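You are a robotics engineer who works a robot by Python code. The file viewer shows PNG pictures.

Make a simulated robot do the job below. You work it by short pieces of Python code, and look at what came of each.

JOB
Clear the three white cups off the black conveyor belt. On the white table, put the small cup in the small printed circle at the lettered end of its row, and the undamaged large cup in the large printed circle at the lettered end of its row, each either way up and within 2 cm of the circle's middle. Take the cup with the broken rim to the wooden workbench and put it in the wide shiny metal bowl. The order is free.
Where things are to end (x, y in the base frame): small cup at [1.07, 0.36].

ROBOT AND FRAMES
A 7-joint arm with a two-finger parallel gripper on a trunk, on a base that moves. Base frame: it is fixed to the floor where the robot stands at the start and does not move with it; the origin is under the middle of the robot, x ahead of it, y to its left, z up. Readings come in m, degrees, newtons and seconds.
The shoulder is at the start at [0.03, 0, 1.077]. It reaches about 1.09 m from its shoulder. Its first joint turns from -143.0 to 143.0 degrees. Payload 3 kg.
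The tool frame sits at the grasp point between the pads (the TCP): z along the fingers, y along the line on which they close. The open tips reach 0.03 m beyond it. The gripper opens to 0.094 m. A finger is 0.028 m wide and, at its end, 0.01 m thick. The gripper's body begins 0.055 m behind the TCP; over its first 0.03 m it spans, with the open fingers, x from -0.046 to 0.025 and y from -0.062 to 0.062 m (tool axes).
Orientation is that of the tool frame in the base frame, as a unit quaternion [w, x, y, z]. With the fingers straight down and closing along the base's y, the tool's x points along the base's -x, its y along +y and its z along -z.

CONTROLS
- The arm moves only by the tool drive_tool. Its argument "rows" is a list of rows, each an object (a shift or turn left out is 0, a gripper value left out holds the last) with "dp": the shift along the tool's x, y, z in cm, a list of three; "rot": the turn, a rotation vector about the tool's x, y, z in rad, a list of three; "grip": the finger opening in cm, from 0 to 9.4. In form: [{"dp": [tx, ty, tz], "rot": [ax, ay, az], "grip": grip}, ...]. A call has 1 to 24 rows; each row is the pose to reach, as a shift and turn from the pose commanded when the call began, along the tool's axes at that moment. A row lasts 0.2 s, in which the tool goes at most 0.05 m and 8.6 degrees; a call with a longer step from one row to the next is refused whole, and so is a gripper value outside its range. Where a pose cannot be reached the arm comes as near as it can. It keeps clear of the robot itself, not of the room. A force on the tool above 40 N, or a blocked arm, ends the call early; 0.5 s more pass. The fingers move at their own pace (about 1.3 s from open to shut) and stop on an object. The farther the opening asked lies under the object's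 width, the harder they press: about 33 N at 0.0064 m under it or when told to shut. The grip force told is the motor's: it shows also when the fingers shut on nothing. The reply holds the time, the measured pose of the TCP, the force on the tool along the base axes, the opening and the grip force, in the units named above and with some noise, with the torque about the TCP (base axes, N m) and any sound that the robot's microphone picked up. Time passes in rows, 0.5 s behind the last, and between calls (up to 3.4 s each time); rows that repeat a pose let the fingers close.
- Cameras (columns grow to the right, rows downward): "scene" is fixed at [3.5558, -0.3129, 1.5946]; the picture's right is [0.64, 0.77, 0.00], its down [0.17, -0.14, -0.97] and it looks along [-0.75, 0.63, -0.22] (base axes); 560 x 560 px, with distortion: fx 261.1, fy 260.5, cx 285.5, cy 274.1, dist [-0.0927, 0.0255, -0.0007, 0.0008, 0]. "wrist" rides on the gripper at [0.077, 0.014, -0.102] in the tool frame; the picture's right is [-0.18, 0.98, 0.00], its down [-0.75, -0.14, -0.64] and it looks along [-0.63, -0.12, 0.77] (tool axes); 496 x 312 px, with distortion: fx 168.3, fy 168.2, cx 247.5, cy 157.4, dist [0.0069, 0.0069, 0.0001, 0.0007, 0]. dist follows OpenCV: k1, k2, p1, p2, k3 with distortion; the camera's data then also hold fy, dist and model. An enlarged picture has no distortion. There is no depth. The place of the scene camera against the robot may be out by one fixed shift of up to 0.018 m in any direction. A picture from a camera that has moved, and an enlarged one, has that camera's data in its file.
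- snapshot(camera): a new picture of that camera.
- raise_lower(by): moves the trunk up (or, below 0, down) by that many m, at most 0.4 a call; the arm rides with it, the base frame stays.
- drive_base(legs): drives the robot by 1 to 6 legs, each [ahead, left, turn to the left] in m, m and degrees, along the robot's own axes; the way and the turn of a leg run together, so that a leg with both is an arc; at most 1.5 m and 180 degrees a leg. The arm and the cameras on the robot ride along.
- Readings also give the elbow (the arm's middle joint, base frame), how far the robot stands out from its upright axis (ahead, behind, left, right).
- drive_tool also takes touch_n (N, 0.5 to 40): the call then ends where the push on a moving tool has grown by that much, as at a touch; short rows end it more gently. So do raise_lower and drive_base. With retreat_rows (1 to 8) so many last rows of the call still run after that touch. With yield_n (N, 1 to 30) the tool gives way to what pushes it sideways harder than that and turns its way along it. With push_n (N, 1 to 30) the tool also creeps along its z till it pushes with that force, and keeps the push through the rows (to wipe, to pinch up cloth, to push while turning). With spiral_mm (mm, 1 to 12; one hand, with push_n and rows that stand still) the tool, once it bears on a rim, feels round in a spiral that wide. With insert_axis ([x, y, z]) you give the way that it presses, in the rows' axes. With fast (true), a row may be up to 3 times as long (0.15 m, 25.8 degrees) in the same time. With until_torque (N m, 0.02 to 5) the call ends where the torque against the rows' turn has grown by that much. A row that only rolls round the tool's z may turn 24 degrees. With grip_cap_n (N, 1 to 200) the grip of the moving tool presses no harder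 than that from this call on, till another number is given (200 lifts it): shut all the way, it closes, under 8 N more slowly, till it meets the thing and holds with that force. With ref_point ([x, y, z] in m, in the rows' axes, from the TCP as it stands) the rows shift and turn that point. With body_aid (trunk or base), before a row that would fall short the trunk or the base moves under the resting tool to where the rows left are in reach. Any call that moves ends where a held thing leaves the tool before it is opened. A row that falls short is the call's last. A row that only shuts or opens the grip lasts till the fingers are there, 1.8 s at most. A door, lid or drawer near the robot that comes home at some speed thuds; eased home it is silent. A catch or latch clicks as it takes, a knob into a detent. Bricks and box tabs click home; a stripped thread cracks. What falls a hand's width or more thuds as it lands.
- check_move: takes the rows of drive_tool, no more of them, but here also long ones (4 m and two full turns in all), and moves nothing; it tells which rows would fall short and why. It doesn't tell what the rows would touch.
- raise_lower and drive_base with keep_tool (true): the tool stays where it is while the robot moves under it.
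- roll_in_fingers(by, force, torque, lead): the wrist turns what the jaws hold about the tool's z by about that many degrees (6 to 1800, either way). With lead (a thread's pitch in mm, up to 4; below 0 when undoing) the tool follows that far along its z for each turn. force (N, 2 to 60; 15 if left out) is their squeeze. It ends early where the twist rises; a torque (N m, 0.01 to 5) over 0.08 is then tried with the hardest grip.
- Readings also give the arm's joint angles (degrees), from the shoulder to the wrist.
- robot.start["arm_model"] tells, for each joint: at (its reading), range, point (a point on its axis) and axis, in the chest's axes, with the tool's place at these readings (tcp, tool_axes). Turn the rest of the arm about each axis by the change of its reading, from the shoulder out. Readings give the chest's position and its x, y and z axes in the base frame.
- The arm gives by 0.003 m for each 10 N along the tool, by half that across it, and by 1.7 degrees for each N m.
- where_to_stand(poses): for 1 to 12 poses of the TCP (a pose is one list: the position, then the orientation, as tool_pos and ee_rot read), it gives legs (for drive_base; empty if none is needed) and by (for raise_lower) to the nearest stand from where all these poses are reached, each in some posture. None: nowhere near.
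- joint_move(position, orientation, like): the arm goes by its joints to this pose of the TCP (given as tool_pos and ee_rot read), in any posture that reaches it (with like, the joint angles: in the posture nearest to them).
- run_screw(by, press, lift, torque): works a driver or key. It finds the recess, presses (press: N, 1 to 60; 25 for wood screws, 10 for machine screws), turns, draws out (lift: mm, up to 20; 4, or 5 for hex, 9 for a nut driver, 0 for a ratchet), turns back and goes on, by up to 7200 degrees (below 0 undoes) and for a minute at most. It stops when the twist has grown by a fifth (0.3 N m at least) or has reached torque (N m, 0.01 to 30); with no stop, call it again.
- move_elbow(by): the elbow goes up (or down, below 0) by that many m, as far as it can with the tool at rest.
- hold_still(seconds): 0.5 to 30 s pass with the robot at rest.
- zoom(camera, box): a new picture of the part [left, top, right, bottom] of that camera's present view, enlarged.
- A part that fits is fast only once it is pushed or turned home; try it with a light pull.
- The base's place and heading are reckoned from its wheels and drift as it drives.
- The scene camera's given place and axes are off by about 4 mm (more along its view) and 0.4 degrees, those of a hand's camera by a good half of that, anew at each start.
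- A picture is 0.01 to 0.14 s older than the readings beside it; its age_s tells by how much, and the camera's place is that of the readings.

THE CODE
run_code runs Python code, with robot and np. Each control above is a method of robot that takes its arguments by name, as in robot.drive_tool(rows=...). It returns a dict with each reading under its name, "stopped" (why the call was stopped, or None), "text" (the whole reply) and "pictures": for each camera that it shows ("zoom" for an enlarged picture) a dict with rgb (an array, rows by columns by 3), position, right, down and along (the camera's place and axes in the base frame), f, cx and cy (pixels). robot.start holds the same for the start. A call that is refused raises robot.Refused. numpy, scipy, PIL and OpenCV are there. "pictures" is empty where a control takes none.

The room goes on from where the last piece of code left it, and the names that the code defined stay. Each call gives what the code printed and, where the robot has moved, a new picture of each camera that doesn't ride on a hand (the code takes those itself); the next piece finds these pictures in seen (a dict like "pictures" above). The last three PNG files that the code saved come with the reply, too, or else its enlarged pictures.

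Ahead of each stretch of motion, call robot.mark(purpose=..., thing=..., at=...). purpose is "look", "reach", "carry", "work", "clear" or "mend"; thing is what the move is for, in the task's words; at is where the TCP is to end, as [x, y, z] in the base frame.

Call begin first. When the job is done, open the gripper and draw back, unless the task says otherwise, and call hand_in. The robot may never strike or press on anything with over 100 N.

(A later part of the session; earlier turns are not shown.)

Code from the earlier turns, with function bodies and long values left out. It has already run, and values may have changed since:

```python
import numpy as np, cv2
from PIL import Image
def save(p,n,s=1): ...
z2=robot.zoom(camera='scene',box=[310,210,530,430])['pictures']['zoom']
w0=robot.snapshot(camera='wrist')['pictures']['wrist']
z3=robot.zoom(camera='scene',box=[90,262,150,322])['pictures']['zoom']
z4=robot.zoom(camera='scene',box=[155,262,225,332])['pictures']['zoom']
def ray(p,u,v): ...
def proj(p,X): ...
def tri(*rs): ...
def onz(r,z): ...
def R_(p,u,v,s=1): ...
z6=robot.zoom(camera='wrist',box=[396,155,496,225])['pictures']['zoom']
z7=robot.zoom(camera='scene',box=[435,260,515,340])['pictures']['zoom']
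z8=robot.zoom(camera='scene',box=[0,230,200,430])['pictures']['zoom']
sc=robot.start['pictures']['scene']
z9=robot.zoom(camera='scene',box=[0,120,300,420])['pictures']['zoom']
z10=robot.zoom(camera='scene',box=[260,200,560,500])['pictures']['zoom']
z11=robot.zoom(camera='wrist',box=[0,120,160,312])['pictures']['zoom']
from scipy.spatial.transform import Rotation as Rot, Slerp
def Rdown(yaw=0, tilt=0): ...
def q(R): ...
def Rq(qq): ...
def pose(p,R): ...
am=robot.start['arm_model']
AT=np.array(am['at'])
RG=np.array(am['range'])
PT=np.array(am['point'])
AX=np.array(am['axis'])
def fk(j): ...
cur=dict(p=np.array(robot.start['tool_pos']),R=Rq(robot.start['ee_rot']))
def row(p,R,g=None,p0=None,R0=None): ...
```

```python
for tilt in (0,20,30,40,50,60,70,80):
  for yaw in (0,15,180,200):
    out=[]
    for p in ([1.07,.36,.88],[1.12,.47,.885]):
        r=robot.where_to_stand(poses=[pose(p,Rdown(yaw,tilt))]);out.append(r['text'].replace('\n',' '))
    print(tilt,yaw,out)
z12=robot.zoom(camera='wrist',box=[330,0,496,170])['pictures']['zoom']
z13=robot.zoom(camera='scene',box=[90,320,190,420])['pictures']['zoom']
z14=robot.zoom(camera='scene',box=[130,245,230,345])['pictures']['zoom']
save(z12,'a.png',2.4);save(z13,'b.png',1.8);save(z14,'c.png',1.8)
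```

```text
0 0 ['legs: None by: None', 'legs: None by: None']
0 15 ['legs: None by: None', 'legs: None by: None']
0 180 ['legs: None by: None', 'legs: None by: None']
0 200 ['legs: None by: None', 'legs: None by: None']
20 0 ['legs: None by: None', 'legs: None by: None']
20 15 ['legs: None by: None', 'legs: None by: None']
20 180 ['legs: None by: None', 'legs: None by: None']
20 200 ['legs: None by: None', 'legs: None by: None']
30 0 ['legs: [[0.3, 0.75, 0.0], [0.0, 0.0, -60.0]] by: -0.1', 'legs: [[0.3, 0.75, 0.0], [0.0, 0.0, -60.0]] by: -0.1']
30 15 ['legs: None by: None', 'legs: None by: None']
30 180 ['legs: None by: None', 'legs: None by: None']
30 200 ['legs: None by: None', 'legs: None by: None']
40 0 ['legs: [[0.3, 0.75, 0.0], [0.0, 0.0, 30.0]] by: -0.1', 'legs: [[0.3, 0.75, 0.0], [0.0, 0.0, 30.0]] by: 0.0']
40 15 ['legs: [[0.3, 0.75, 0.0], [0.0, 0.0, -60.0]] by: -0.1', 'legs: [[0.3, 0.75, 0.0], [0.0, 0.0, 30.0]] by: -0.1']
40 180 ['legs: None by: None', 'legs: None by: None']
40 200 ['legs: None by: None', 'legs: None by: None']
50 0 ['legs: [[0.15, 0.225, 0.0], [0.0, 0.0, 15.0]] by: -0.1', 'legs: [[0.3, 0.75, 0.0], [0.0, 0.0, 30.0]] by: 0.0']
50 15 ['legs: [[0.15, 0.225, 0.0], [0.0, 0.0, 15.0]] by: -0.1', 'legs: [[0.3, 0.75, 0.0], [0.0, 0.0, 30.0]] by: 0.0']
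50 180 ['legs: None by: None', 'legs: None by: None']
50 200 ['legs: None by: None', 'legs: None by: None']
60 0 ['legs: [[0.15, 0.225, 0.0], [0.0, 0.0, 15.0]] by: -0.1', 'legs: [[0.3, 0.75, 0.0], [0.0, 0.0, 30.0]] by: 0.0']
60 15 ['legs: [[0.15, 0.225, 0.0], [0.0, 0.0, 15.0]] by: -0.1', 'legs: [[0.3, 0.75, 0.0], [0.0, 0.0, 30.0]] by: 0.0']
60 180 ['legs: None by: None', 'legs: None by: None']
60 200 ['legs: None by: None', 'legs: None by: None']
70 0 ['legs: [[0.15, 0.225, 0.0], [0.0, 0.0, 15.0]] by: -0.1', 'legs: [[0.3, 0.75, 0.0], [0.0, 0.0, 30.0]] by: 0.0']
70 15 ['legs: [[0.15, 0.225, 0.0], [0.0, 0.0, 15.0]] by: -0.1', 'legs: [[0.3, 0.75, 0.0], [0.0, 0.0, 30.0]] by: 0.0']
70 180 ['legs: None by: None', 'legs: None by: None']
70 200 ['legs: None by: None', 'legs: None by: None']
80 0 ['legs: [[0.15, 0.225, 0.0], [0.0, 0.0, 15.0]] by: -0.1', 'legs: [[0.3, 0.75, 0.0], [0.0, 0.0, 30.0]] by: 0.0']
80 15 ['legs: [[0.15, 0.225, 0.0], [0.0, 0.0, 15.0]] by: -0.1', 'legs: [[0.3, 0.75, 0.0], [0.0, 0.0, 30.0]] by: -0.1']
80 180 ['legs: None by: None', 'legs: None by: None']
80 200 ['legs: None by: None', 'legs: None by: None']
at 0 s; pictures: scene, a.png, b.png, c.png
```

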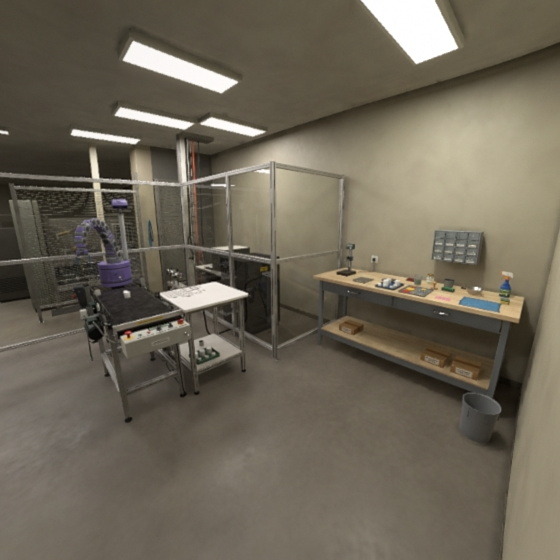

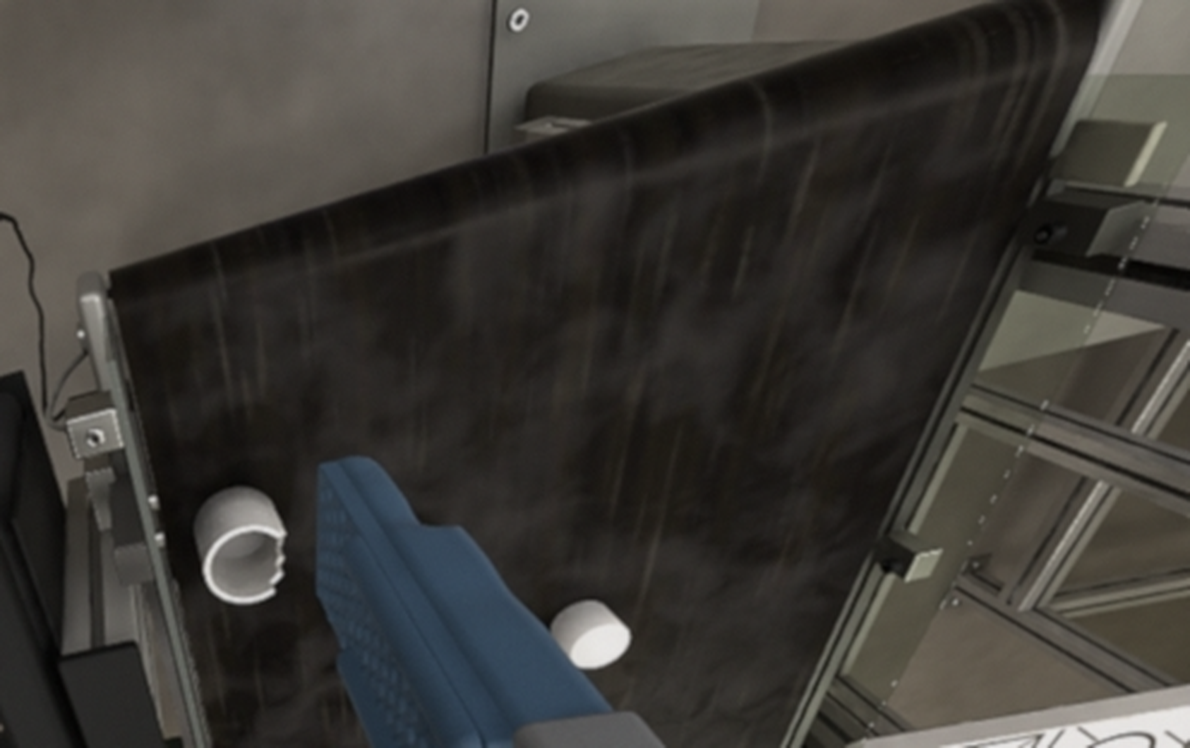

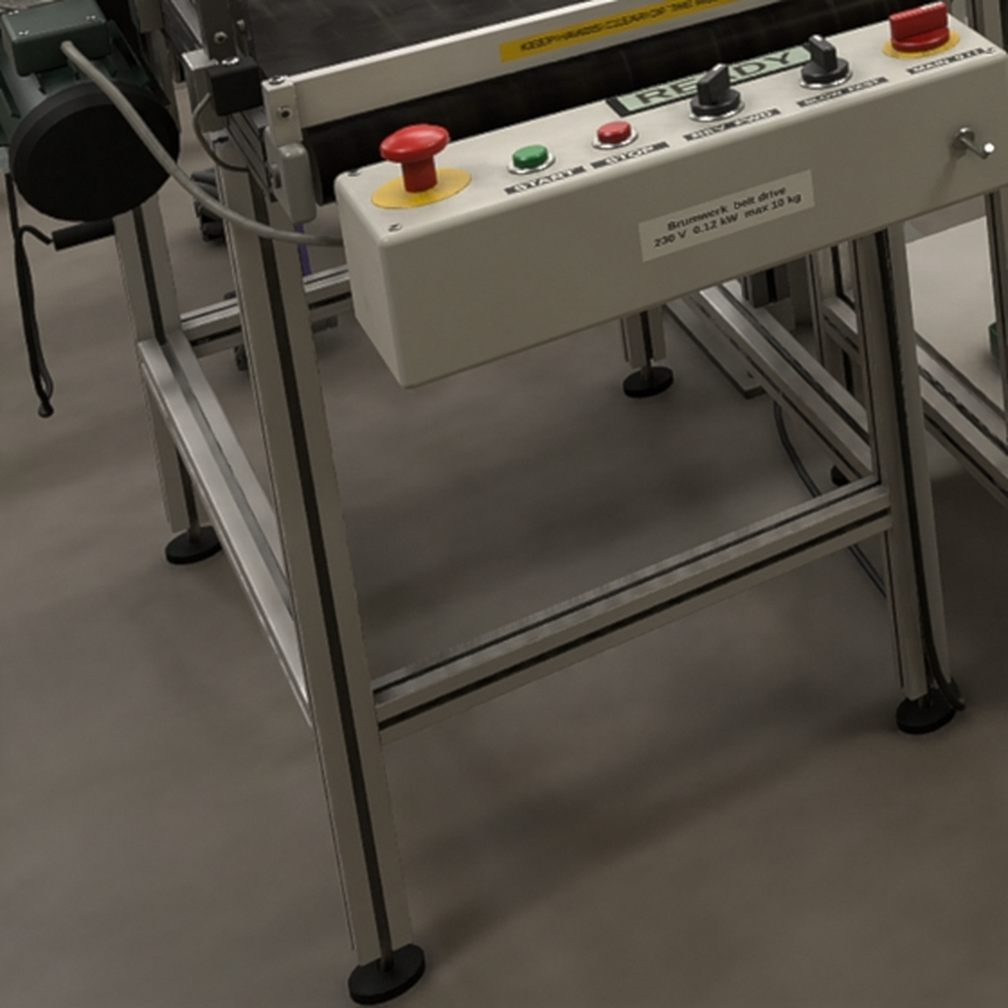

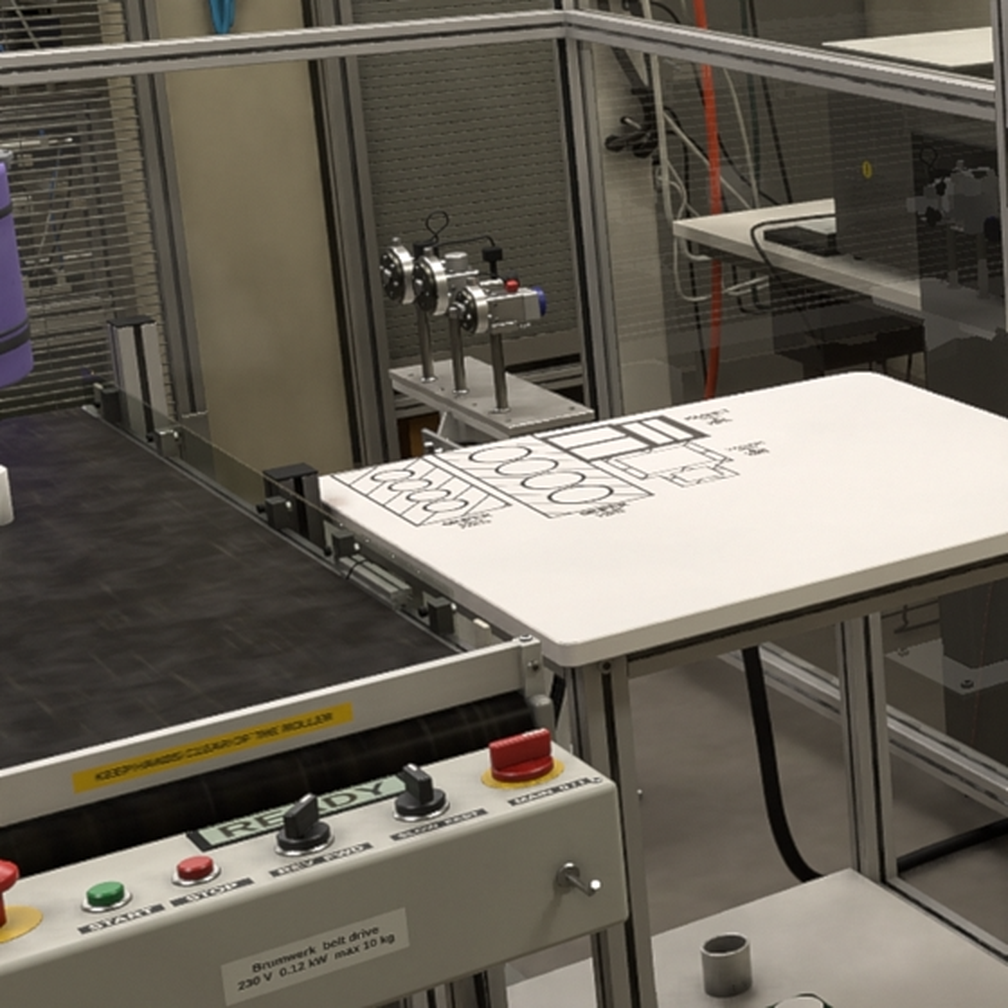

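```python
z15=robot.zoom(camera='scene',box=[205,250,255,300])['pictures']['zoom']
z16=robot.zoom(camera='scene',box=[155,255,205,305])['pictures']['zoom']
z17=robot.zoom(camera='scene',box=[145,310,245,400])['pictures']['zoom']
a=np.clip((z15['rgb']/255.)**0.6*300,0,255).astype('uint8');Image.fromarray(a).resize((1008,1008),Image.LANCZOS).save('a.png')
save(z16,'b.png',1.8);save(z17,'c.png',1.8)
for z in (0.6,0.7,0.8,0.85,0.9):
    print(z,[onz(R_(z14,u,v,1.8),z) for u,v in ((592,410),(512,430),(391,370))])
for z in (0.86,0.88,0.9,0.92,0.95):
    print(z,'post',onz(R_(z14,130,320,1.8),z),'post2',onz(R_(z14,290,470,1.8),z))
print('post2',tri(R_(z14,290,470,1.8),R_(z6,255,385,2)))
print('table corners',[onz(R_(z14,u,v,1.8),0.845) for u,v in ((312,476),(563,648),(870,370))])
```

```text
0.6 [array([-0.0854,  0.892 ,  0.6   ]), array([-0.0514,  0.7647,  0.6   ]), array([-0.5266,  0.7316,  0.6   ])]
0.7 [array([0.2807, 0.7709, 0.7   ]), array([0.3113, 0.6564, 0.7   ]), array([-0.1162,  0.6266,  0.7   ])]
0.8 [array([0.6468, 0.6498, 0.8   ]), array([0.674, 0.548, 0.8  ]), array([0.2943, 0.5216, 0.8   ])]
0.85 [array([0.8298, 0.5892, 0.85  ]), array([0.8553, 0.4938, 0.85  ]), array([0.4995, 0.4691, 0.85  ])]
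0.9 [array([1.0129, 0.5286, 0.9   ]), array([1.0366, 0.4397, 0.9   ]), array([0.7047, 0.4166, 0.9   ])]
0.86 post [0.0636 0.2785 0.86  ] post2 [0.8975 0.2619 0.86  ]
0.88 post [0.1586 0.2624 0.88  ] post2 [0.9699 0.2462 0.88  ]
0.9 post [0.2537 0.2463 0.9   ] post2 [1.0423 0.2306 0.9   ]
0.92 post [0.3488 0.2302 0.92  ] post2 [1.1147 0.2149 0.92  ]
0.95 post [0.4914 0.2061 0.95  ] post2 [1.2232 0.1914 0.95  ]
post2 (array([0.9872, 0.2414, 0.8835]), [0.0016988138561106988, 0.001698813856110763])
table corners [array([0.8805, 0.2853, 0.845 ]), array([1.5384, 0.3138, 0.845 ]), array([0.8458, 0.9132, 0.845 ])]
at 0 s; pictures: a.png, b.png, c.png
```

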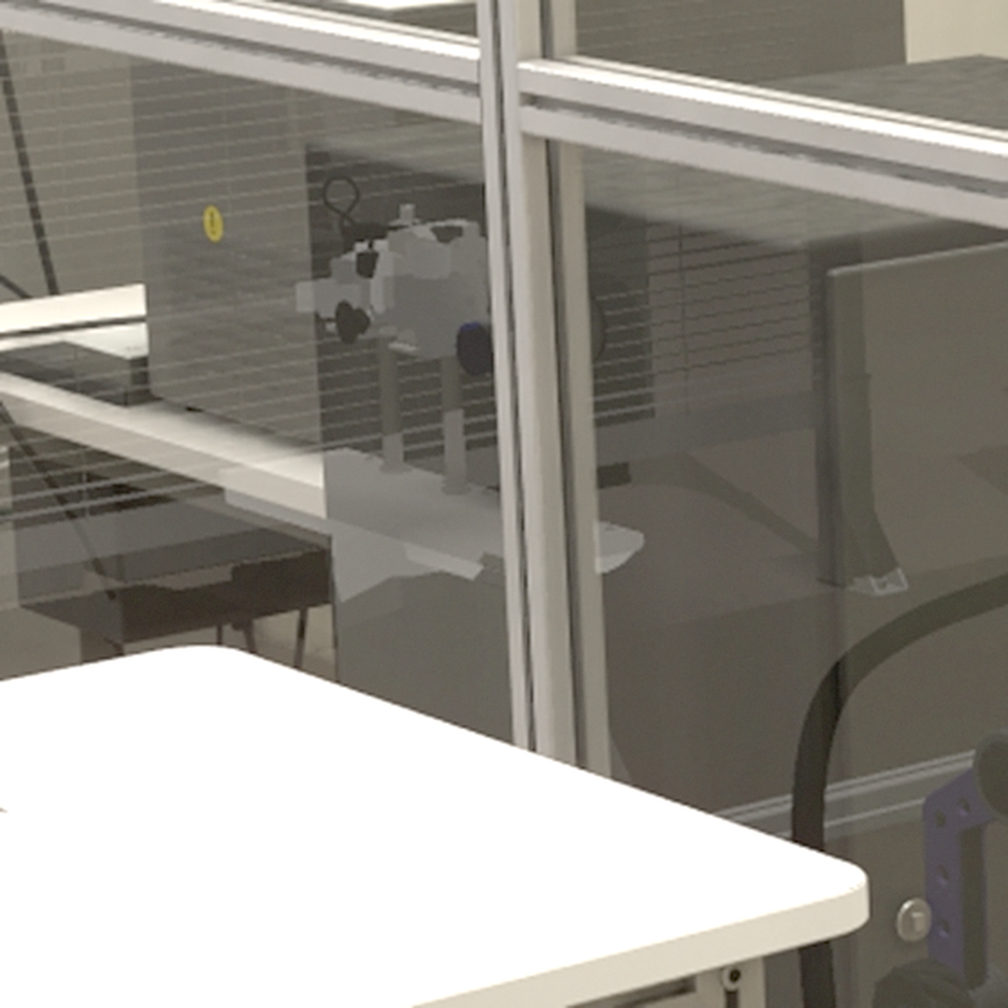

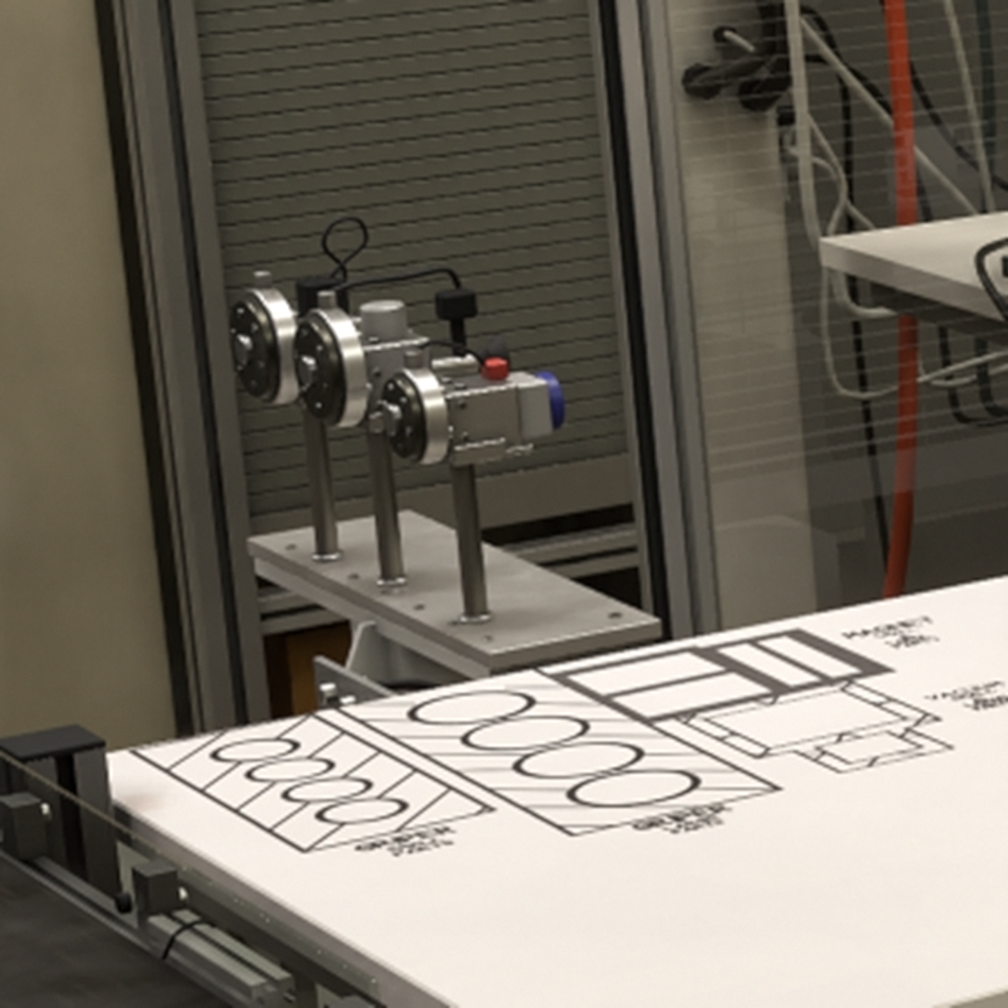

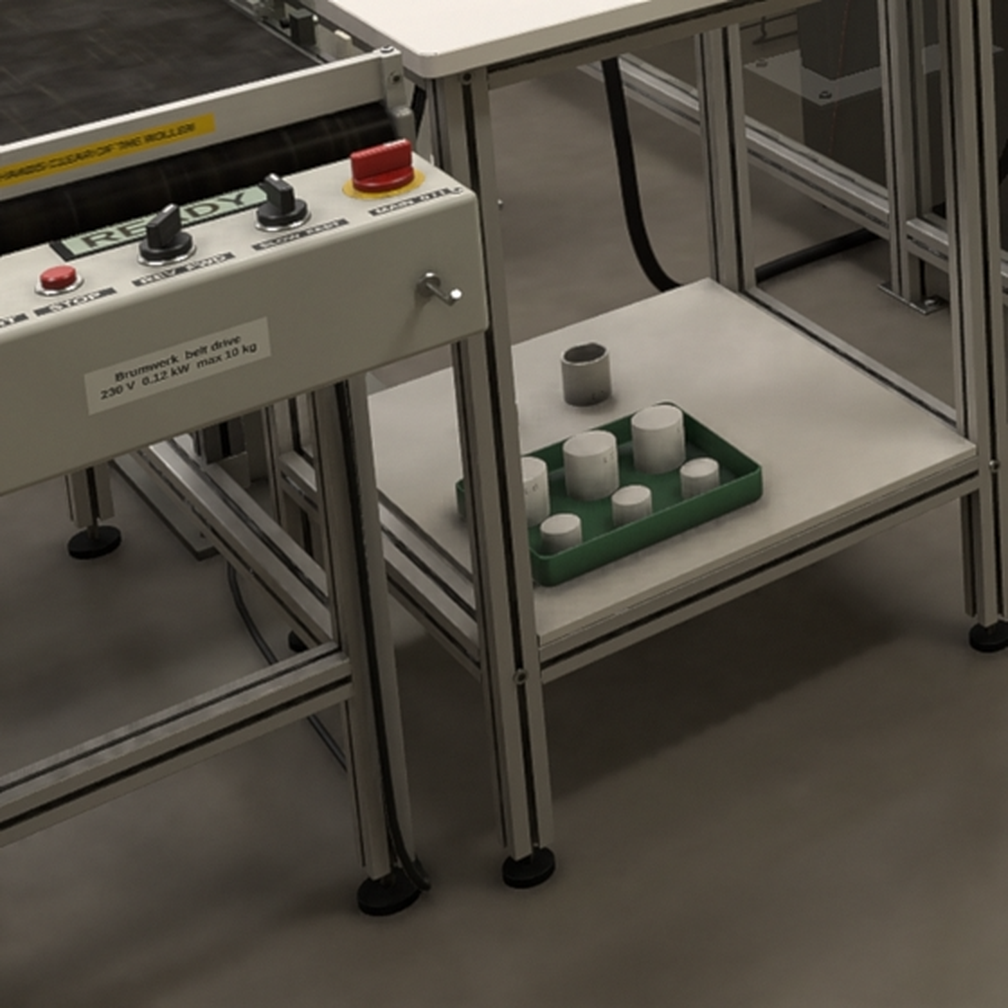

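```python
f1=onz(R_(z17,915,303,1.8),0);f2=onz(R_(z10,54,512,1.8),0);print('fence posts',f1,f2)
d=(f2-f1);d/=np.linalg.norm(d);print(np.degrees(np.arctan2(d[1],d[0])))
n=np.array([-np.sin(np.radians(4.5)),np.cos(np.radians(4.5)),0]);f0=(f1+f2)/2
def mir(r):
    o,dd=r;return o-2*n*((o-f0)@n),dd-2*n*(dd@n)
print('loop',tri(R_(z16,344,240,1.8),mir(R_(z15,340,192,1.8))))
print('rod1',tri(R_(z16,327,557,1.8),mir(R_(z15,394,468,1.8))))
print('rod2',tri(R_(z16,393,583,1.8),mir(R_(z15,456,490,1.8))))
print('blue',tri(R_(z16,558,400,1.8),mir(R_(z15,476,348,1.8))))
print('plate corner',onz(R_(z17,198,555,1.8),0.01))
# planar reach
from scipy.optimize import minimize
def reach(tilt,z,dz):
    cz=1.1624+dz
    def f(x):
        j=[0,x[0],0,x[1],0,x[2],0];p,M=fk(j);return p,M
    cons=[dict(type='eq',fun=lambda x:(f(x)[0][2]+cz-0.005-z)*100),dict(type='eq',fun=lambda x:np.degrees(np.arctan2(f(x)[1][0,2],-f(x)[1][2,2]))-tilt)]
    r=minimize(lambda x:-f(x)[0][0]*100,[25,15,10],bounds=[RG[1],RG[3],RG[5]],constraints=cons,method='SLSQP')
    return -r.fun/100,r.x
for tilt in (0,20,30,40,50,60,70):
    print(tilt,[(round(reach(tilt,0.875,dz)[0],3)) for dz in (0,-0.05,-0.1,-0.165)],reach(tilt,0.875,-0.165)[1])
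```

```text
fence posts [0.6699 1.2225 0.    ] [1.4506 1.2904 0.    ]
4.970051440180574
loop (array([-0.2382,  0.7422,  0.883 ]), [0.0017517055072153699, 0.0017517055072152688])
rod1 (array([-0.2345,  0.7071,  0.6486]), [0.00032505682605333435, 0.00032505682605369024])
rod2 (array([-0.1302,  0.722 ,  0.6481]), [0.0005184519223950019, 0.0005184519223949491])
blue (array([0.0168, 0.8031, 0.7979]), [0.00039285848565155776, 0.0003928584856512386])
plate corner [0.7202 0.2653 0.01  ]
0 [np.float64(0.638), np.float64(0.655), np.float64(0.667), np.float64(0.676)] [24.5147  1.2764 33.8194]
20 [np.float64(0.7), np.float64(0.718), np.float64(0.731), np.float64(0.742)] [24.8778  1.277  26.7888]
30 [np.float64(0.725), np.float64(0.744), np.float64(0.759), np.float64(0.771)] [25.3226  1.2771 23.0104]
40 [np.float64(0.744), np.float64(0.765), np.float64(0.781), np.float64(0.796)] [25.9287  1.2771 19.0709]
50 [np.float64(0.756), np.float64(0.78), np.float64(0.798), np.float64(0.815)] [26.6804  1.2771 14.9858]
60 [np.float64(0.76), np.float64(0.787), np.float64(0.808), np.float64(0.828)] [27.5591  1.2771 10.7738]
70 [np.float64(0.754), np.float64(0.785), np.float64(0.81), np.float64(0.834)] [28.5433  1.2774  6.4558]
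at 0 s; pictures: none, as the robot has not moved
```

```python
def Rt(yaw,tilt,roll=0): return Rdown(yaw,tilt)*Rot.from_euler('z',roll,degrees=True)
def ok(rows):
    return robot.check_move(rows=rows)['text'].startswith('every')
def maxreach(tilt,z,roll=0):
    lo,hi=0.7,1.15
    for _ in range(7):
        m=(lo+hi)/2
        if ok([row([0.65,0,1.15],Rt(0,tilt/2,roll/2)),row([0.75,0,z+0.05],Rt(0,tilt,roll)),row([m,0,z],Rt(0,tilt,roll))]):lo=m
        else:hi=m
    return round(lo,3)
for tilt in (0,20,30,40,45,50,55,60,70):
    print(tilt,[maxreach(tilt,0.88+dz) for dz in (0,0.1,0.165)])
z18=robot.zoom(camera='scene',box=[200,270,280,350])['pictures']['zoom']
a=np.clip((z18['rgb']/255.)**0.7*400,0,255).astype('uint8');Image.fromarray(a).resize((1008,1008),Image.LANCZOS).save('a.png')
z19=robot.zoom(camera='scene',box=[100,325,180,385])['pictures']['zoom']
a=np.clip((z19['rgb']/255.)**0.7*400,0,255).astype('uint8');Image.fromarray(a).resize((1008,1008),Image.LANCZOS).save('b.png')
```

```text
0 [0.76, 0.763, 0.76]
20 [0.841, 0.848, 0.844]
30 [0.872, 0.883, 0.883]
40 [0.904, 0.918, 0.918]
45 [0.914, 0.929, 0.932]
50 [0.925, 0.943, 0.946]
55 [0.932, 0.953, 0.96]
60 [0.936, 0.96, 0.967]
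70 [0.936, 0.971, 0.981]
at 0 s; pictures: scene, a.png, b.png
```

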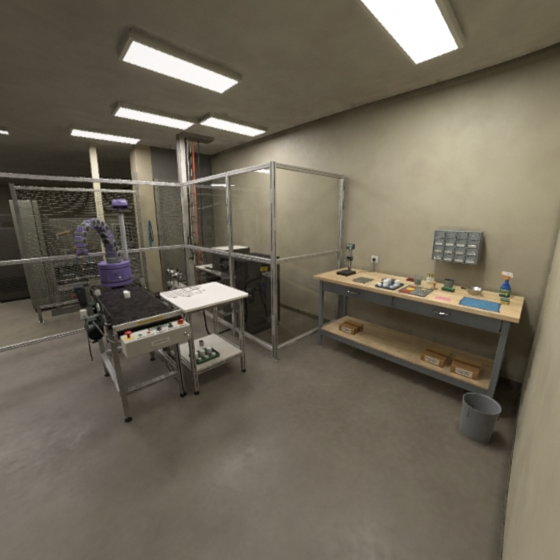

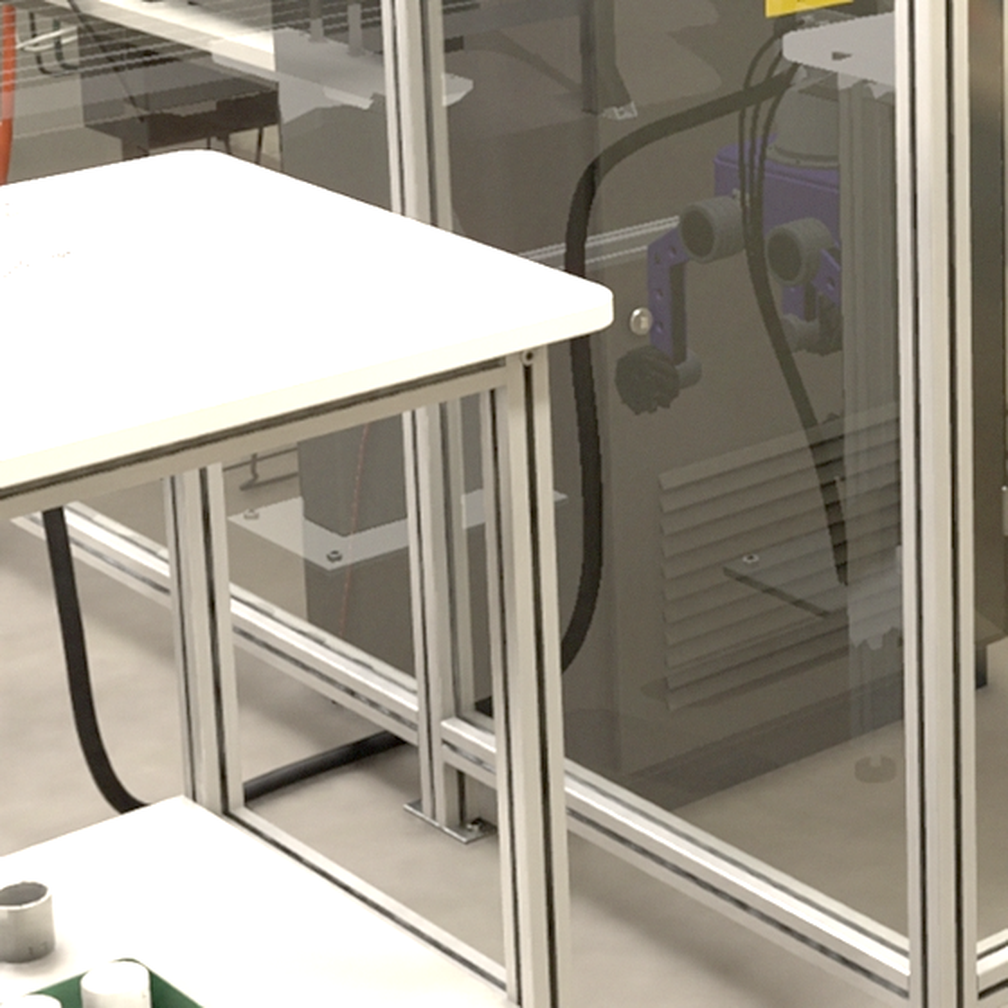

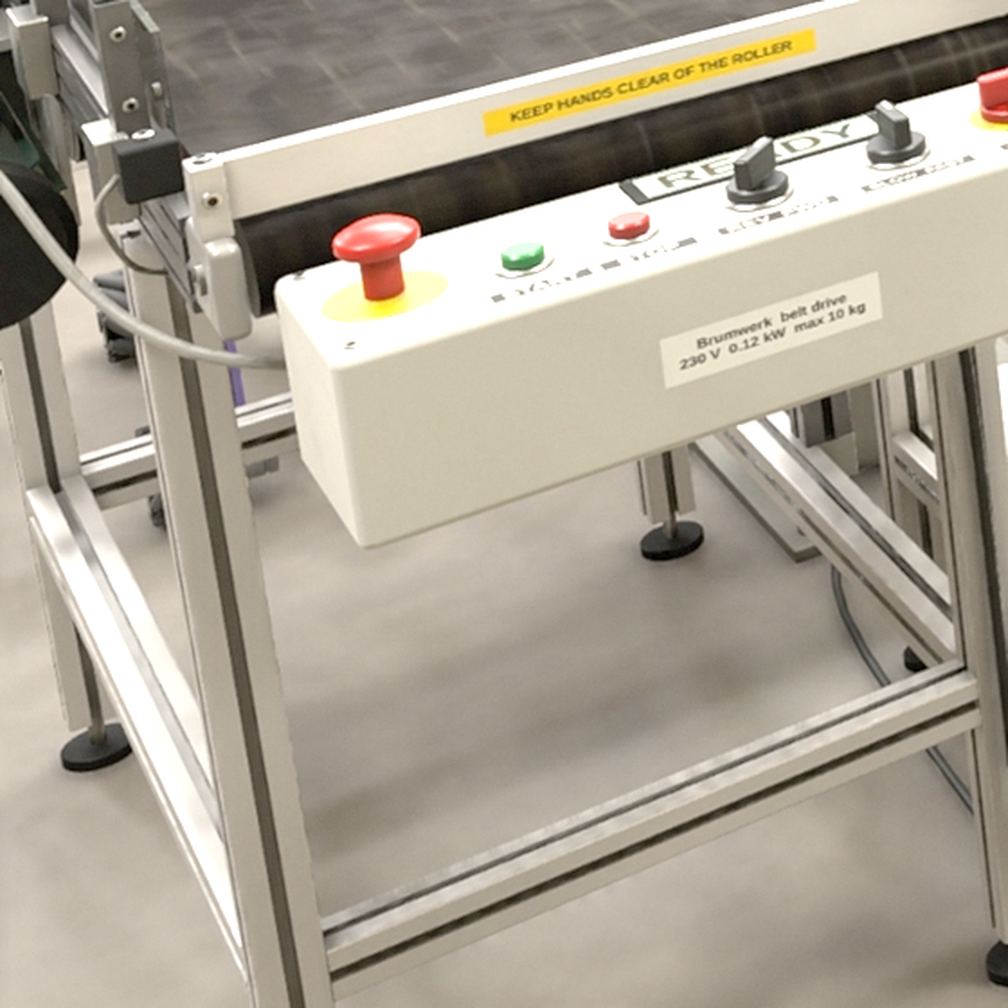

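```python
for nme,(u,v) in dict(r1=(229,518),r2=(330,570),r3=(567,495),col1=(352,537),col2=(303,512),p1=(724,568),p2=(826,614),bolt=(750,560),wheel=(650,412),wheel2=(825,353),tfoot=(875,770)).items():
    print(nme,onz(mir(R_(z18,u,v,1.8)),0.005))
print('wheels direct',onz(R_(z19,118,362,1.8),0),onz(R_(z19,160,526,1.8),0))
for nme,(u,v) in dict(e1=(492,0),e2=(486,150),bolt=(518,20),far=(757,20),col=(527,95)).items():
    print(nme,onz(R_(z12,u,v,2.4),0.01))
print(robot.start['text'])
z20=robot.zoom(camera='wrist',box=[420,0,496,80])['pictures']['zoom']
z21=robot.zoom(camera='wrist',box=[400,70,496,170])['pictures']['zoom']
z22=robot.zoom(camera='scene',box=[130,265,170,305])['pictures']['zoom']
def saveb(p,n,s,g=0.7,k=330):
    a=np.clip((p['rgb']/255.)**g*k,0,255).astype('uint8');im=Image.fromarray(a);im.resize((int(im.width*s),int(im.height*s)),Image.LANCZOS).save(n)
saveb(z20,'a.png',2);saveb(z21,'b.png',2);saveb(z22,'c.png',1.8)
```

```text
r1 [-0.2803  0.8582  0.005 ]
r2 [-0.0246  0.8801  0.005 ]
r3 [-0.0031  0.5011  0.005 ]
col1 [-0.098   0.7911  0.005 ]
col2 [-0.2235  0.779   0.005 ]
p1 [0.3551 0.5397 0.005 ]
p2 [0.5631 0.5592 0.005 ]
bolt [0.3604 0.4986 0.005 ]
wheel [-0.1762  0.1961  0.005 ]
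wheel2 [-0.179  -0.1697  0.005 ]
tfoot [0.9206 0.8347 0.005 ]
wheels direct [-0.1814 -0.1952 -0.    ] [ 0.2434 -0.1983  0.    ]
e1 [0.3732 0.224  0.01  ]
e2 [0.531  0.2399 0.01  ]
bolt [0.3988 0.2593 0.01  ]
far [0.4549 0.5561 0.01  ]
col [0.479  0.2843 0.01  ]
time_s: 0.0
tool_pos: [0.4185, -0.3042, 1.1797]
ee_rot: [-0.001, -0.001, 1.0, 0.001]
ft_force: [0.9, 0.9, -0.9]
wrist_torque: [0.02, -0.01, -0.06]
width: 0.0939
gripper_force: 0.0
joint angles: [34.3, 8.5, 3.8, 22.3, -7.6, 21.8, -34.4]
elbow: [0.2598, -0.1947, 1.5446]
trunk travel left (down, up): [-0.169, 0.221]
robot x, y, heading: [-0.0007, -0.0031, -0.0]
stands out: [0.486, 0.265, 0.235, 0.37]
chest position: [0.0013, -0.0022, 1.1624]
chest axes: [[1.0, 0.0, -0.0017], [0.0, 1.0, 0.0013], [0.0017, -0.0013, 1.0]]
at 0 s; pictures: a.png, b.png, c.png
```

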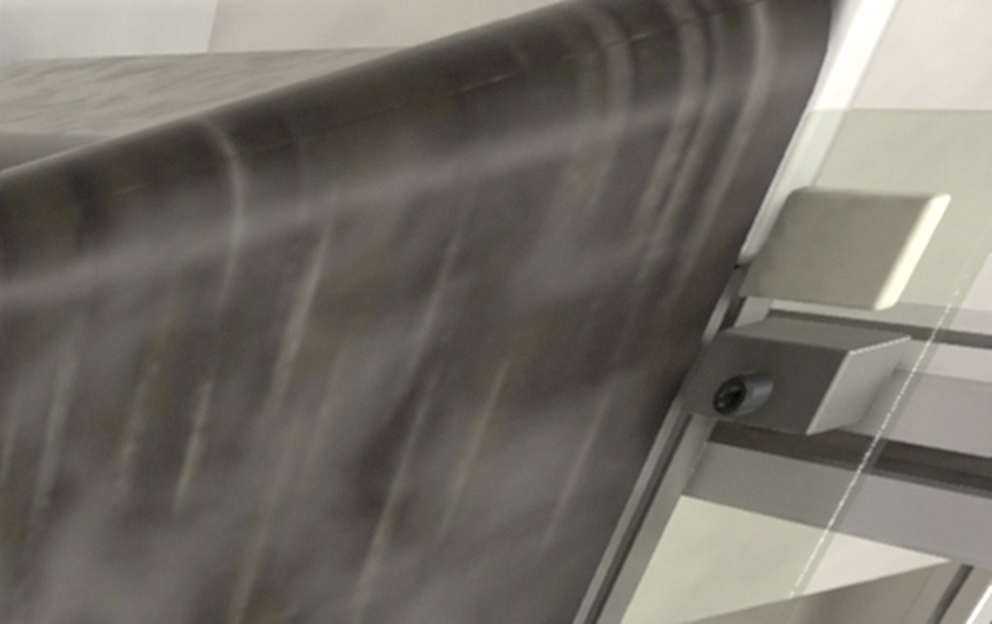

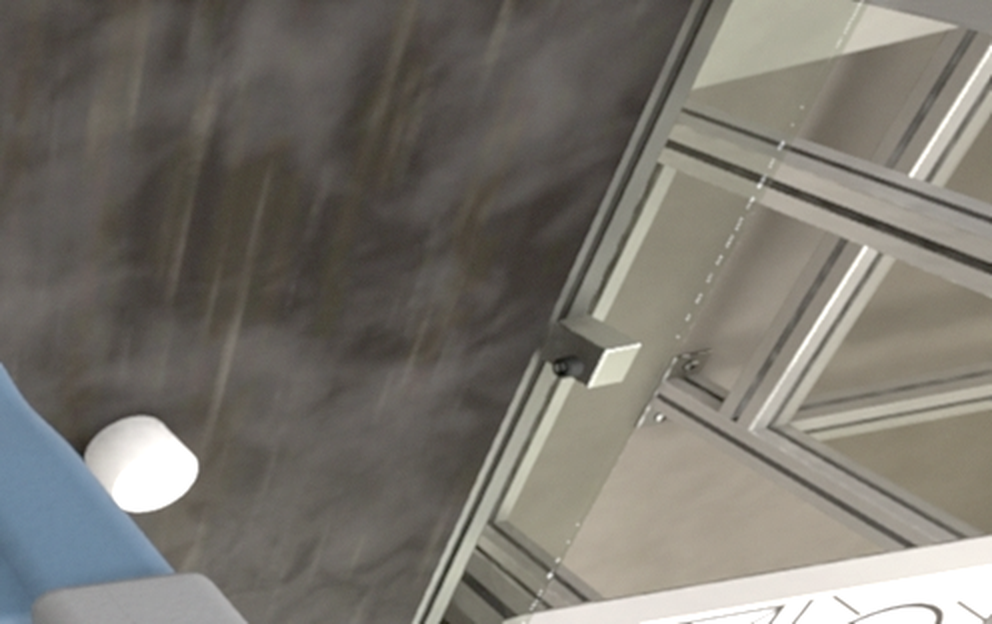

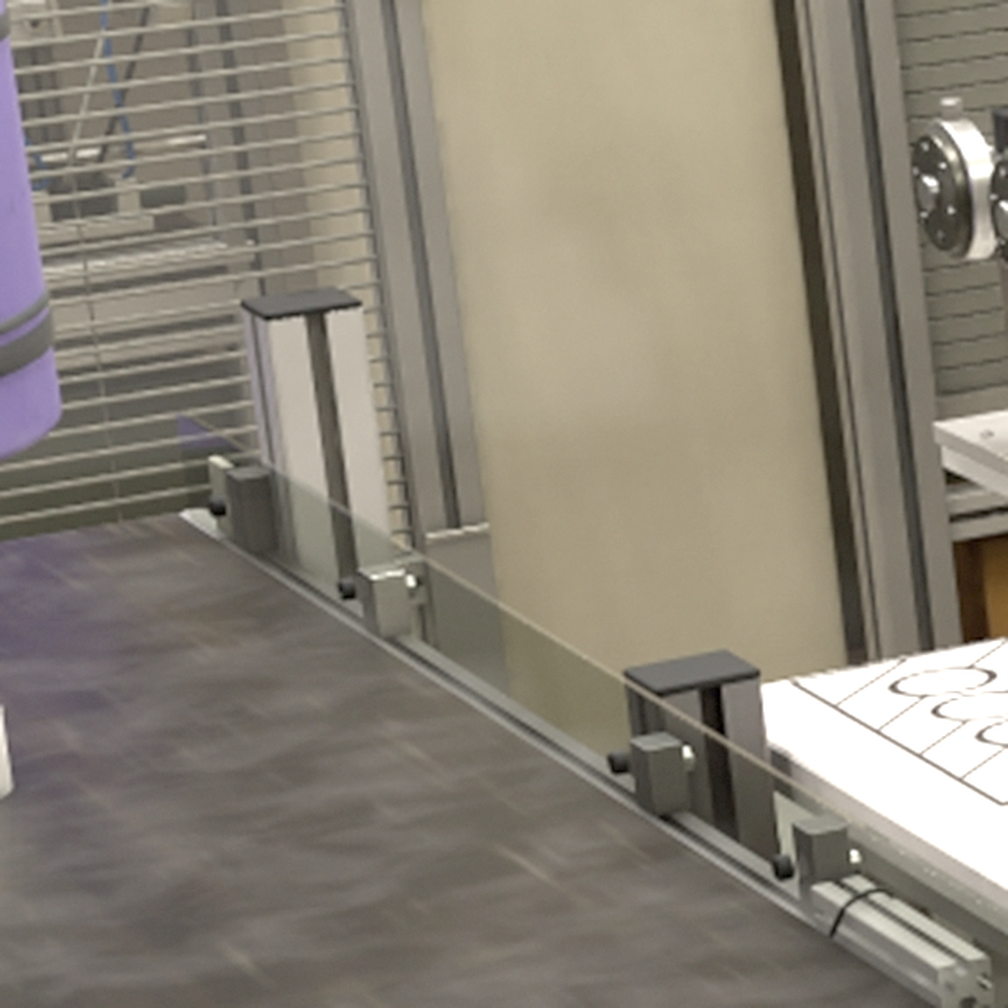

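```python
def maxreach(tilt,z,roll=0,yaw=0):
    lo,hi=0.7,1.15
    for _ in range(8):
        m=(lo+hi)/2
        if ok([row([0.6,-0.1,1.15],Rt(0,tilt/3,roll/3)),row([0.65,0,1.15],Rt(0,tilt*2/3,roll*2/3)),row([0.75,0,z+0.05],Rt(yaw,tilt,roll)),row([m,0,z],Rt(yaw,tilt,roll))]):lo=m
        else:hi=m
    return round(lo,3)
for roll in (180,-180):
  for tilt in (50,60,70):
    print(roll,tilt,[maxreach(tilt,0.885+0.165,roll,yaw) for yaw in (-10,0,10)])
def tang(r,c):
    o,dd=r;dd2=dd[:2]/np.linalg.norm(dd[:2]);v=np.array(c)-o[:2];t=v@dd2
    return float(dd2[0]*v[1]-dd2[1]*v[0]), float(o[2]+dd[2]*t/np.linalg.norm(dd[:2]))
print('chest',[tang(R_(z3,u,v,1.6),(0,0)) for u,v in ((125,62),(602,22),(174,348),(638,292),(328,380),(521,355))])
print('belt corner',tri(R_(z22,181,515,1.8),R_(z20,860,0,2)),'block',tri(R_(z22,222,459,1.8),R_(z20,918,250,2)),'block2',tri(R_(z22,385,570,1.8),R_(z21,613,365,2)))
for tilt in (55,60,65,70):
  for back in (0.015,0.025,0.035,0.045):
    r=robot.where_to_stand(poses=[pose([1.12-back,.47-back*.25,.885],Rdown(14,tilt))]);print(tilt,back,r['text'].replace('\n',' '))
```

```text
180 50 [0.943, 0.937, 0.943]
180 60 [0.964, 0.7, 0.964]
180 70 [0.974, 0.978, 0.978]
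-180 50 [0.943, 0.937, 0.943]
-180 60 [0.777, 0.849, 0.964]
-180 70 [0.781, 0.839, 0.974]
chest [(-0.164307188879318, 1.057502158126478), (0.1748131716914006, 1.0567547354503004), (-0.16437565714765448, 0.8122895733799886), (0.17342274446606676, 0.8112115942801835), (-0.06263514678381316, 0.7661182815213823), (0.07895059420376282, 0.7661085081077177)]
belt corner (array([0.4071, 0.1612, 0.838 ]), [0.000530896933394033, 0.0005308969333940519]) block (array([0.4577, 0.1725, 0.8729]), [0.0010713178583986135, 0.0010713178583984942]) block2 (array([0.6797, 0.1928, 0.8648]), [0.0017877859478661205, 0.0017877859478661227])
55 0.015 legs: [[0.3, 0.75, 0.0], [0.0, 0.0, 30.0]] by: 0.0
55 0.025 legs: [[0.3, 0.75, 0.0], [0.0, 0.0, 30.0]] by: 0.0
55 0.035 legs: [[0.15, 0.525, 0.0], [0.0, 0.0, -15.0]] by: -0.1
55 0.045 legs: [[0.15, 0.525, 0.0], [0.0, 0.0, -15.0]] by: -0.1
60 0.015 legs: [[0.3, 0.75, 0.0], [0.0, 0.0, 30.0]] by: 0.0
60 0.025 legs: [[0.3, 0.75, 0.0], [0.0, 0.0, 30.0]] by: 0.0
60 0.035 legs: [[0.15, 0.525, 0.0], [0.0, 0.0, -15.0]] by: -0.1
60 0.045 legs: [[0.15, 0.225, 0.0], [0.0, 0.0, 15.0]] by: -0.1
65 0.015 legs: [[0.3, 0.75, 0.0], [0.0, 0.0, 30.0]] by: 0.0
65 0.025 legs: [[0.15, 0.525, 0.0], [0.0, 0.0, -15.0]] by: -0.1
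65 0.035 legs: [[0.15, 0.225, 0.0], [0.0, 0.0, 15.0]] by: -0.1
65 0.045 legs: [[0.15, 0.225, 0.0], [0.0, 0.0, 15.0]] by: -0.1
70 0.015 legs: [[0.3, 0.75, 0.0], [0.0, 0.0, 30.0]] by: 0.0
70 0.025 legs: [[0.15, 0.525, 0.0], [0.0, 0.0, -15.0]] by: -0.1
70 0.035 legs: [[0.15, 0.225, 0.0], [0.0, 0.0, 15.0]] by: -0.1
70 0.045 legs: [[0.15, 0.225, 0.0], [0.0, 0.0, 15.0]] by: -0.1
at 0 s; pictures: scene
```

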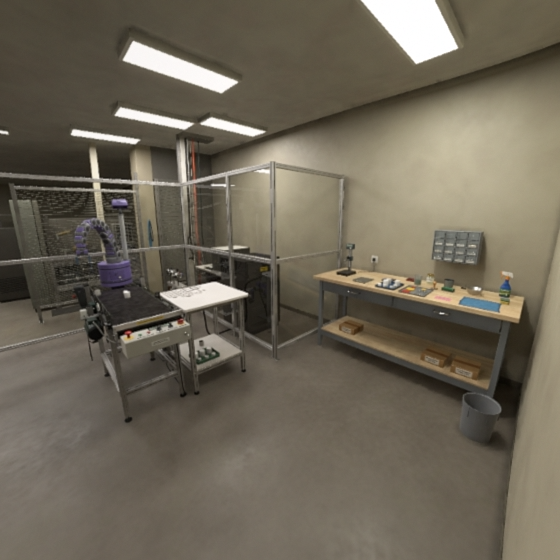

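```python
last=robot.start
def upd(r,show=True):
    global last
    last=r
    cur['p']=np.array(r['tool_pos'],float);cur['R']=Rq(r['ee_rot'])
    if show: print({k:r[k] for k in ('stopped','time_s','tool_pos','ee_rot','ft_force','width','gripper_force','joint angles','trunk travel left (down, up)','robot x, y, heading','stands out') if k in r})
    return r
from scipy.interpolate import PchipInterpolator
def plan(wps,g=None,v=0.04,w=7.5,ease=True,g0=None):
    P=[cur['p']]+[np.array(a[0],float) for a in wps];Rs=[cur['R']]+[a[1] for a in wps]
    c=[max(np.linalg.norm(P[i+1]-P[i])/v,np.degrees((Rs[i].inv()*Rs[i+1]).magnitude())/w,1e-3) for i in range(len(wps))]
    s=np.r_[0,np.cumsum(c)]
    ip=PchipInterpolator(s,np.array(P));sl=Slerp(s,Rot.concatenate(Rs))
    n=max(2,int(np.ceil(s[-1]))+(1 if ease else 0))
    while True:
        wt=np.ones(n)
        if ease and n>=3: wt[0]=0.6;wt[-1]=0.45
        t=np.clip(np.cumsum(wt)/wt.sum()*s[-1],0,s[-1])
        pp=np.vstack([P[0],ip(t)]);rr=Rot.concatenate([Rs[0],sl(t)])
        if np.linalg.norm(np.diff(pp,axis=0),axis=1).max()<0.0485 and np.degrees((rr[:-1].inv()*rr[1:]).magnitude()).max()<8.4:break
        n+=1
    return [row(pp[i+1],rr[i+1],g) for i in range(n)]
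def go(wps,g=None,v=0.04,w=7.5,extra=None,check=True,**kw):
    rows=plan(wps,g,v,w)
    if extra: rows+= [dict(rows[-1],grip=e) for e in extra]
    assert len(rows)<=24,len(rows)
    if check:
        t=robot.check_move(rows=rows)['text']
        if not t.startswith('every'): print('NOT MOVED',t);return None
    return upd(robot.drive_tool(rows=rows,**kw))
def wsnap(): return robot.snapshot(camera='wrist')['pictures']['wrist']
def zoom(cam,box): return robot.zoom(camera=cam,box=[int(b) for b in box])['pictures']['zoom']
# feasibility of near picks (equivalent poses)
for dist,tilt in ((0.54,55),(0.49,55),(0.65,63),(0.6,63)):
  for dz in (0,0.15):
    print(dist,tilt,dz,robot.check_move(rows=[row([0.5,-0.2,1.15],Rt(5,tilt/3,-60)),row([0.5,-0.1,1.15],Rt(10,tilt*2/3,-120)),row([dist,0,0.97+dz],Rt(14,tilt,-180)),row([dist,0,0.87+dz],Rt(14,tilt,-180))])['text'][:200])
robot.mark(purpose='reach',thing='small cup',at=[0.36,-0.34,1.17])
go([([0.36,-0.34,1.17],Rt(0,0,-100))])
w1=wsnap();save(w1,'a.png',2.4)
```

```text
0.54 55 0 would fall short: row 3 (row 3: joint 4 at its end (1 is at the shoulder); short by 0.007 m and 10.0 degrees; another posture of the arm reaches the last pose; with body_aid the robot looks for a plac
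0.54 55 0.15 would fall short: row 3, 4 (row 3: joint 4 at its end (1 is at the shoulder); short by 0.004 m and 15.0 degrees; the last pose is in reach with the trunk moved by 0.1 m; with body_aid the robot looks 
0.49 55 0 would fall short: row 3, 4 (row 3: joint 4 at its end (1 is at the shoulder); short by 0.03 m and 44.0 degrees; the last pose is in reach with the trunk moved by 0.05 m; with body_aid the robot looks 
0.49 55 0.15 would fall short: row 3, 4 (row 3: joint 4 at its end (1 is at the shoulder); short by 0.015 m and 44.0 degrees; the last pose is in reach with the trunk moved by 0.2 m; with body_aid the robot looks 
0.65 63 0 every row is in reach
0.65 63 0.15 every row is in reach
0.6 63 0 every row is in reach
0.6 63 0.15 every row is in reach
{'stopped': None, 'time_s': 4.0, 'tool_pos': [0.3565, -0.3384, 1.1738], 'ee_rot': [0.001, 0.765, -0.644, 0.002], 'ft_force': [0.4, 0.3, 0.3], 'width': 0.0939, 'gripper_force': 0.2, 'joint angles': [28.1, 6.3, 19.3, 23.1, -39.6, 23.0, -126.1], 'trunk travel left (down, up)': [-0.169, 0.221], 'robot x, y, heading': [-0.0007, -0.0031, -0.0], 'stands out': [0.423, 0.265, 0.235, 0.443]}
at 4 s; pictures: scene, a.png
```

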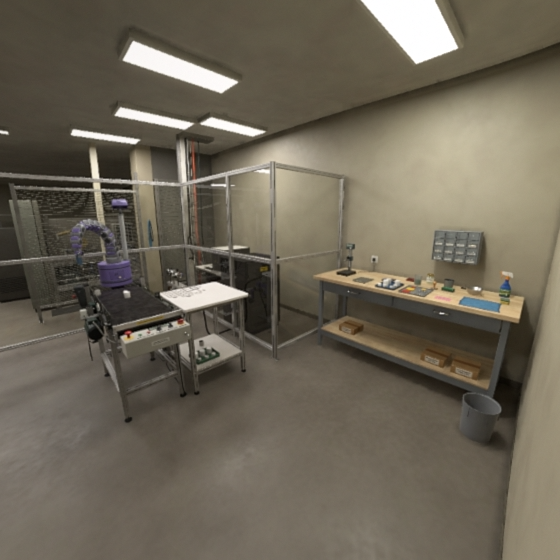

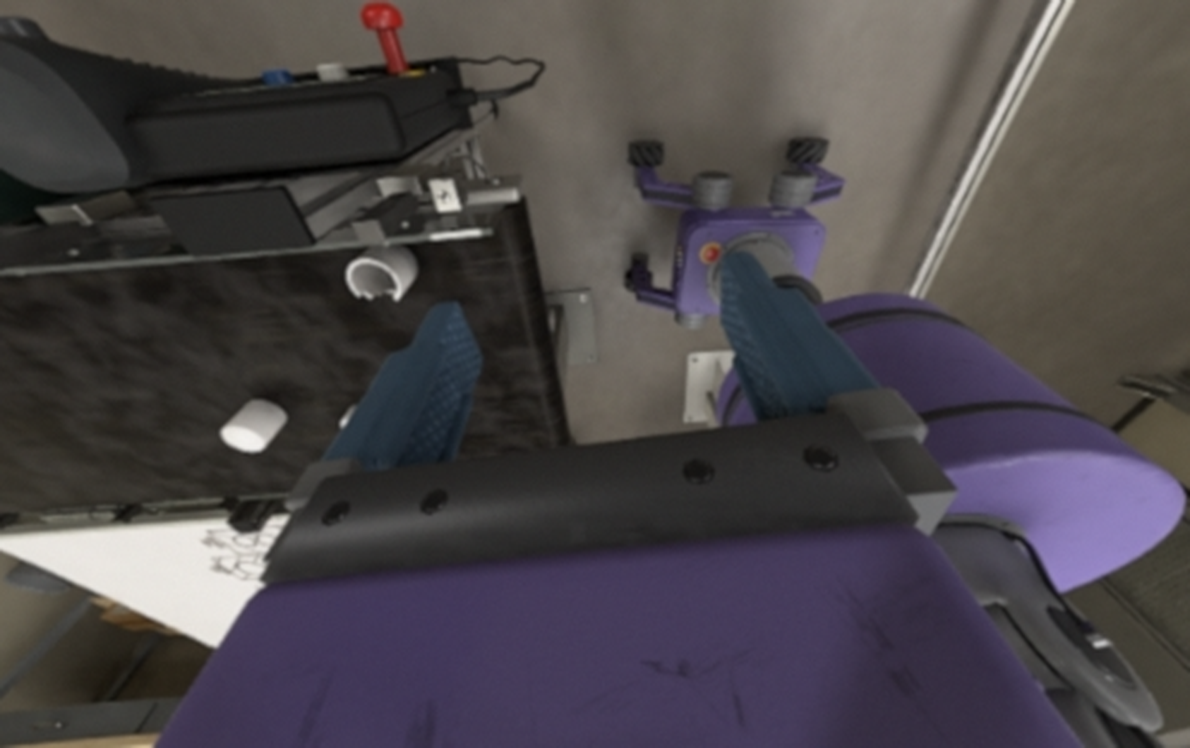

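```python
y1=zoom('wrist',[205,45,365,185]);y2=zoom('wrist',[215,95,305,180]);y3=zoom('wrist',[75,95,185,200])
saveb(y1,'a.png',2.6);saveb(y2,'b.png',2.6);save(y3,'c.png',2.6)
```

```text
at 4 s; pictures: a.png, b.png, c.png
```

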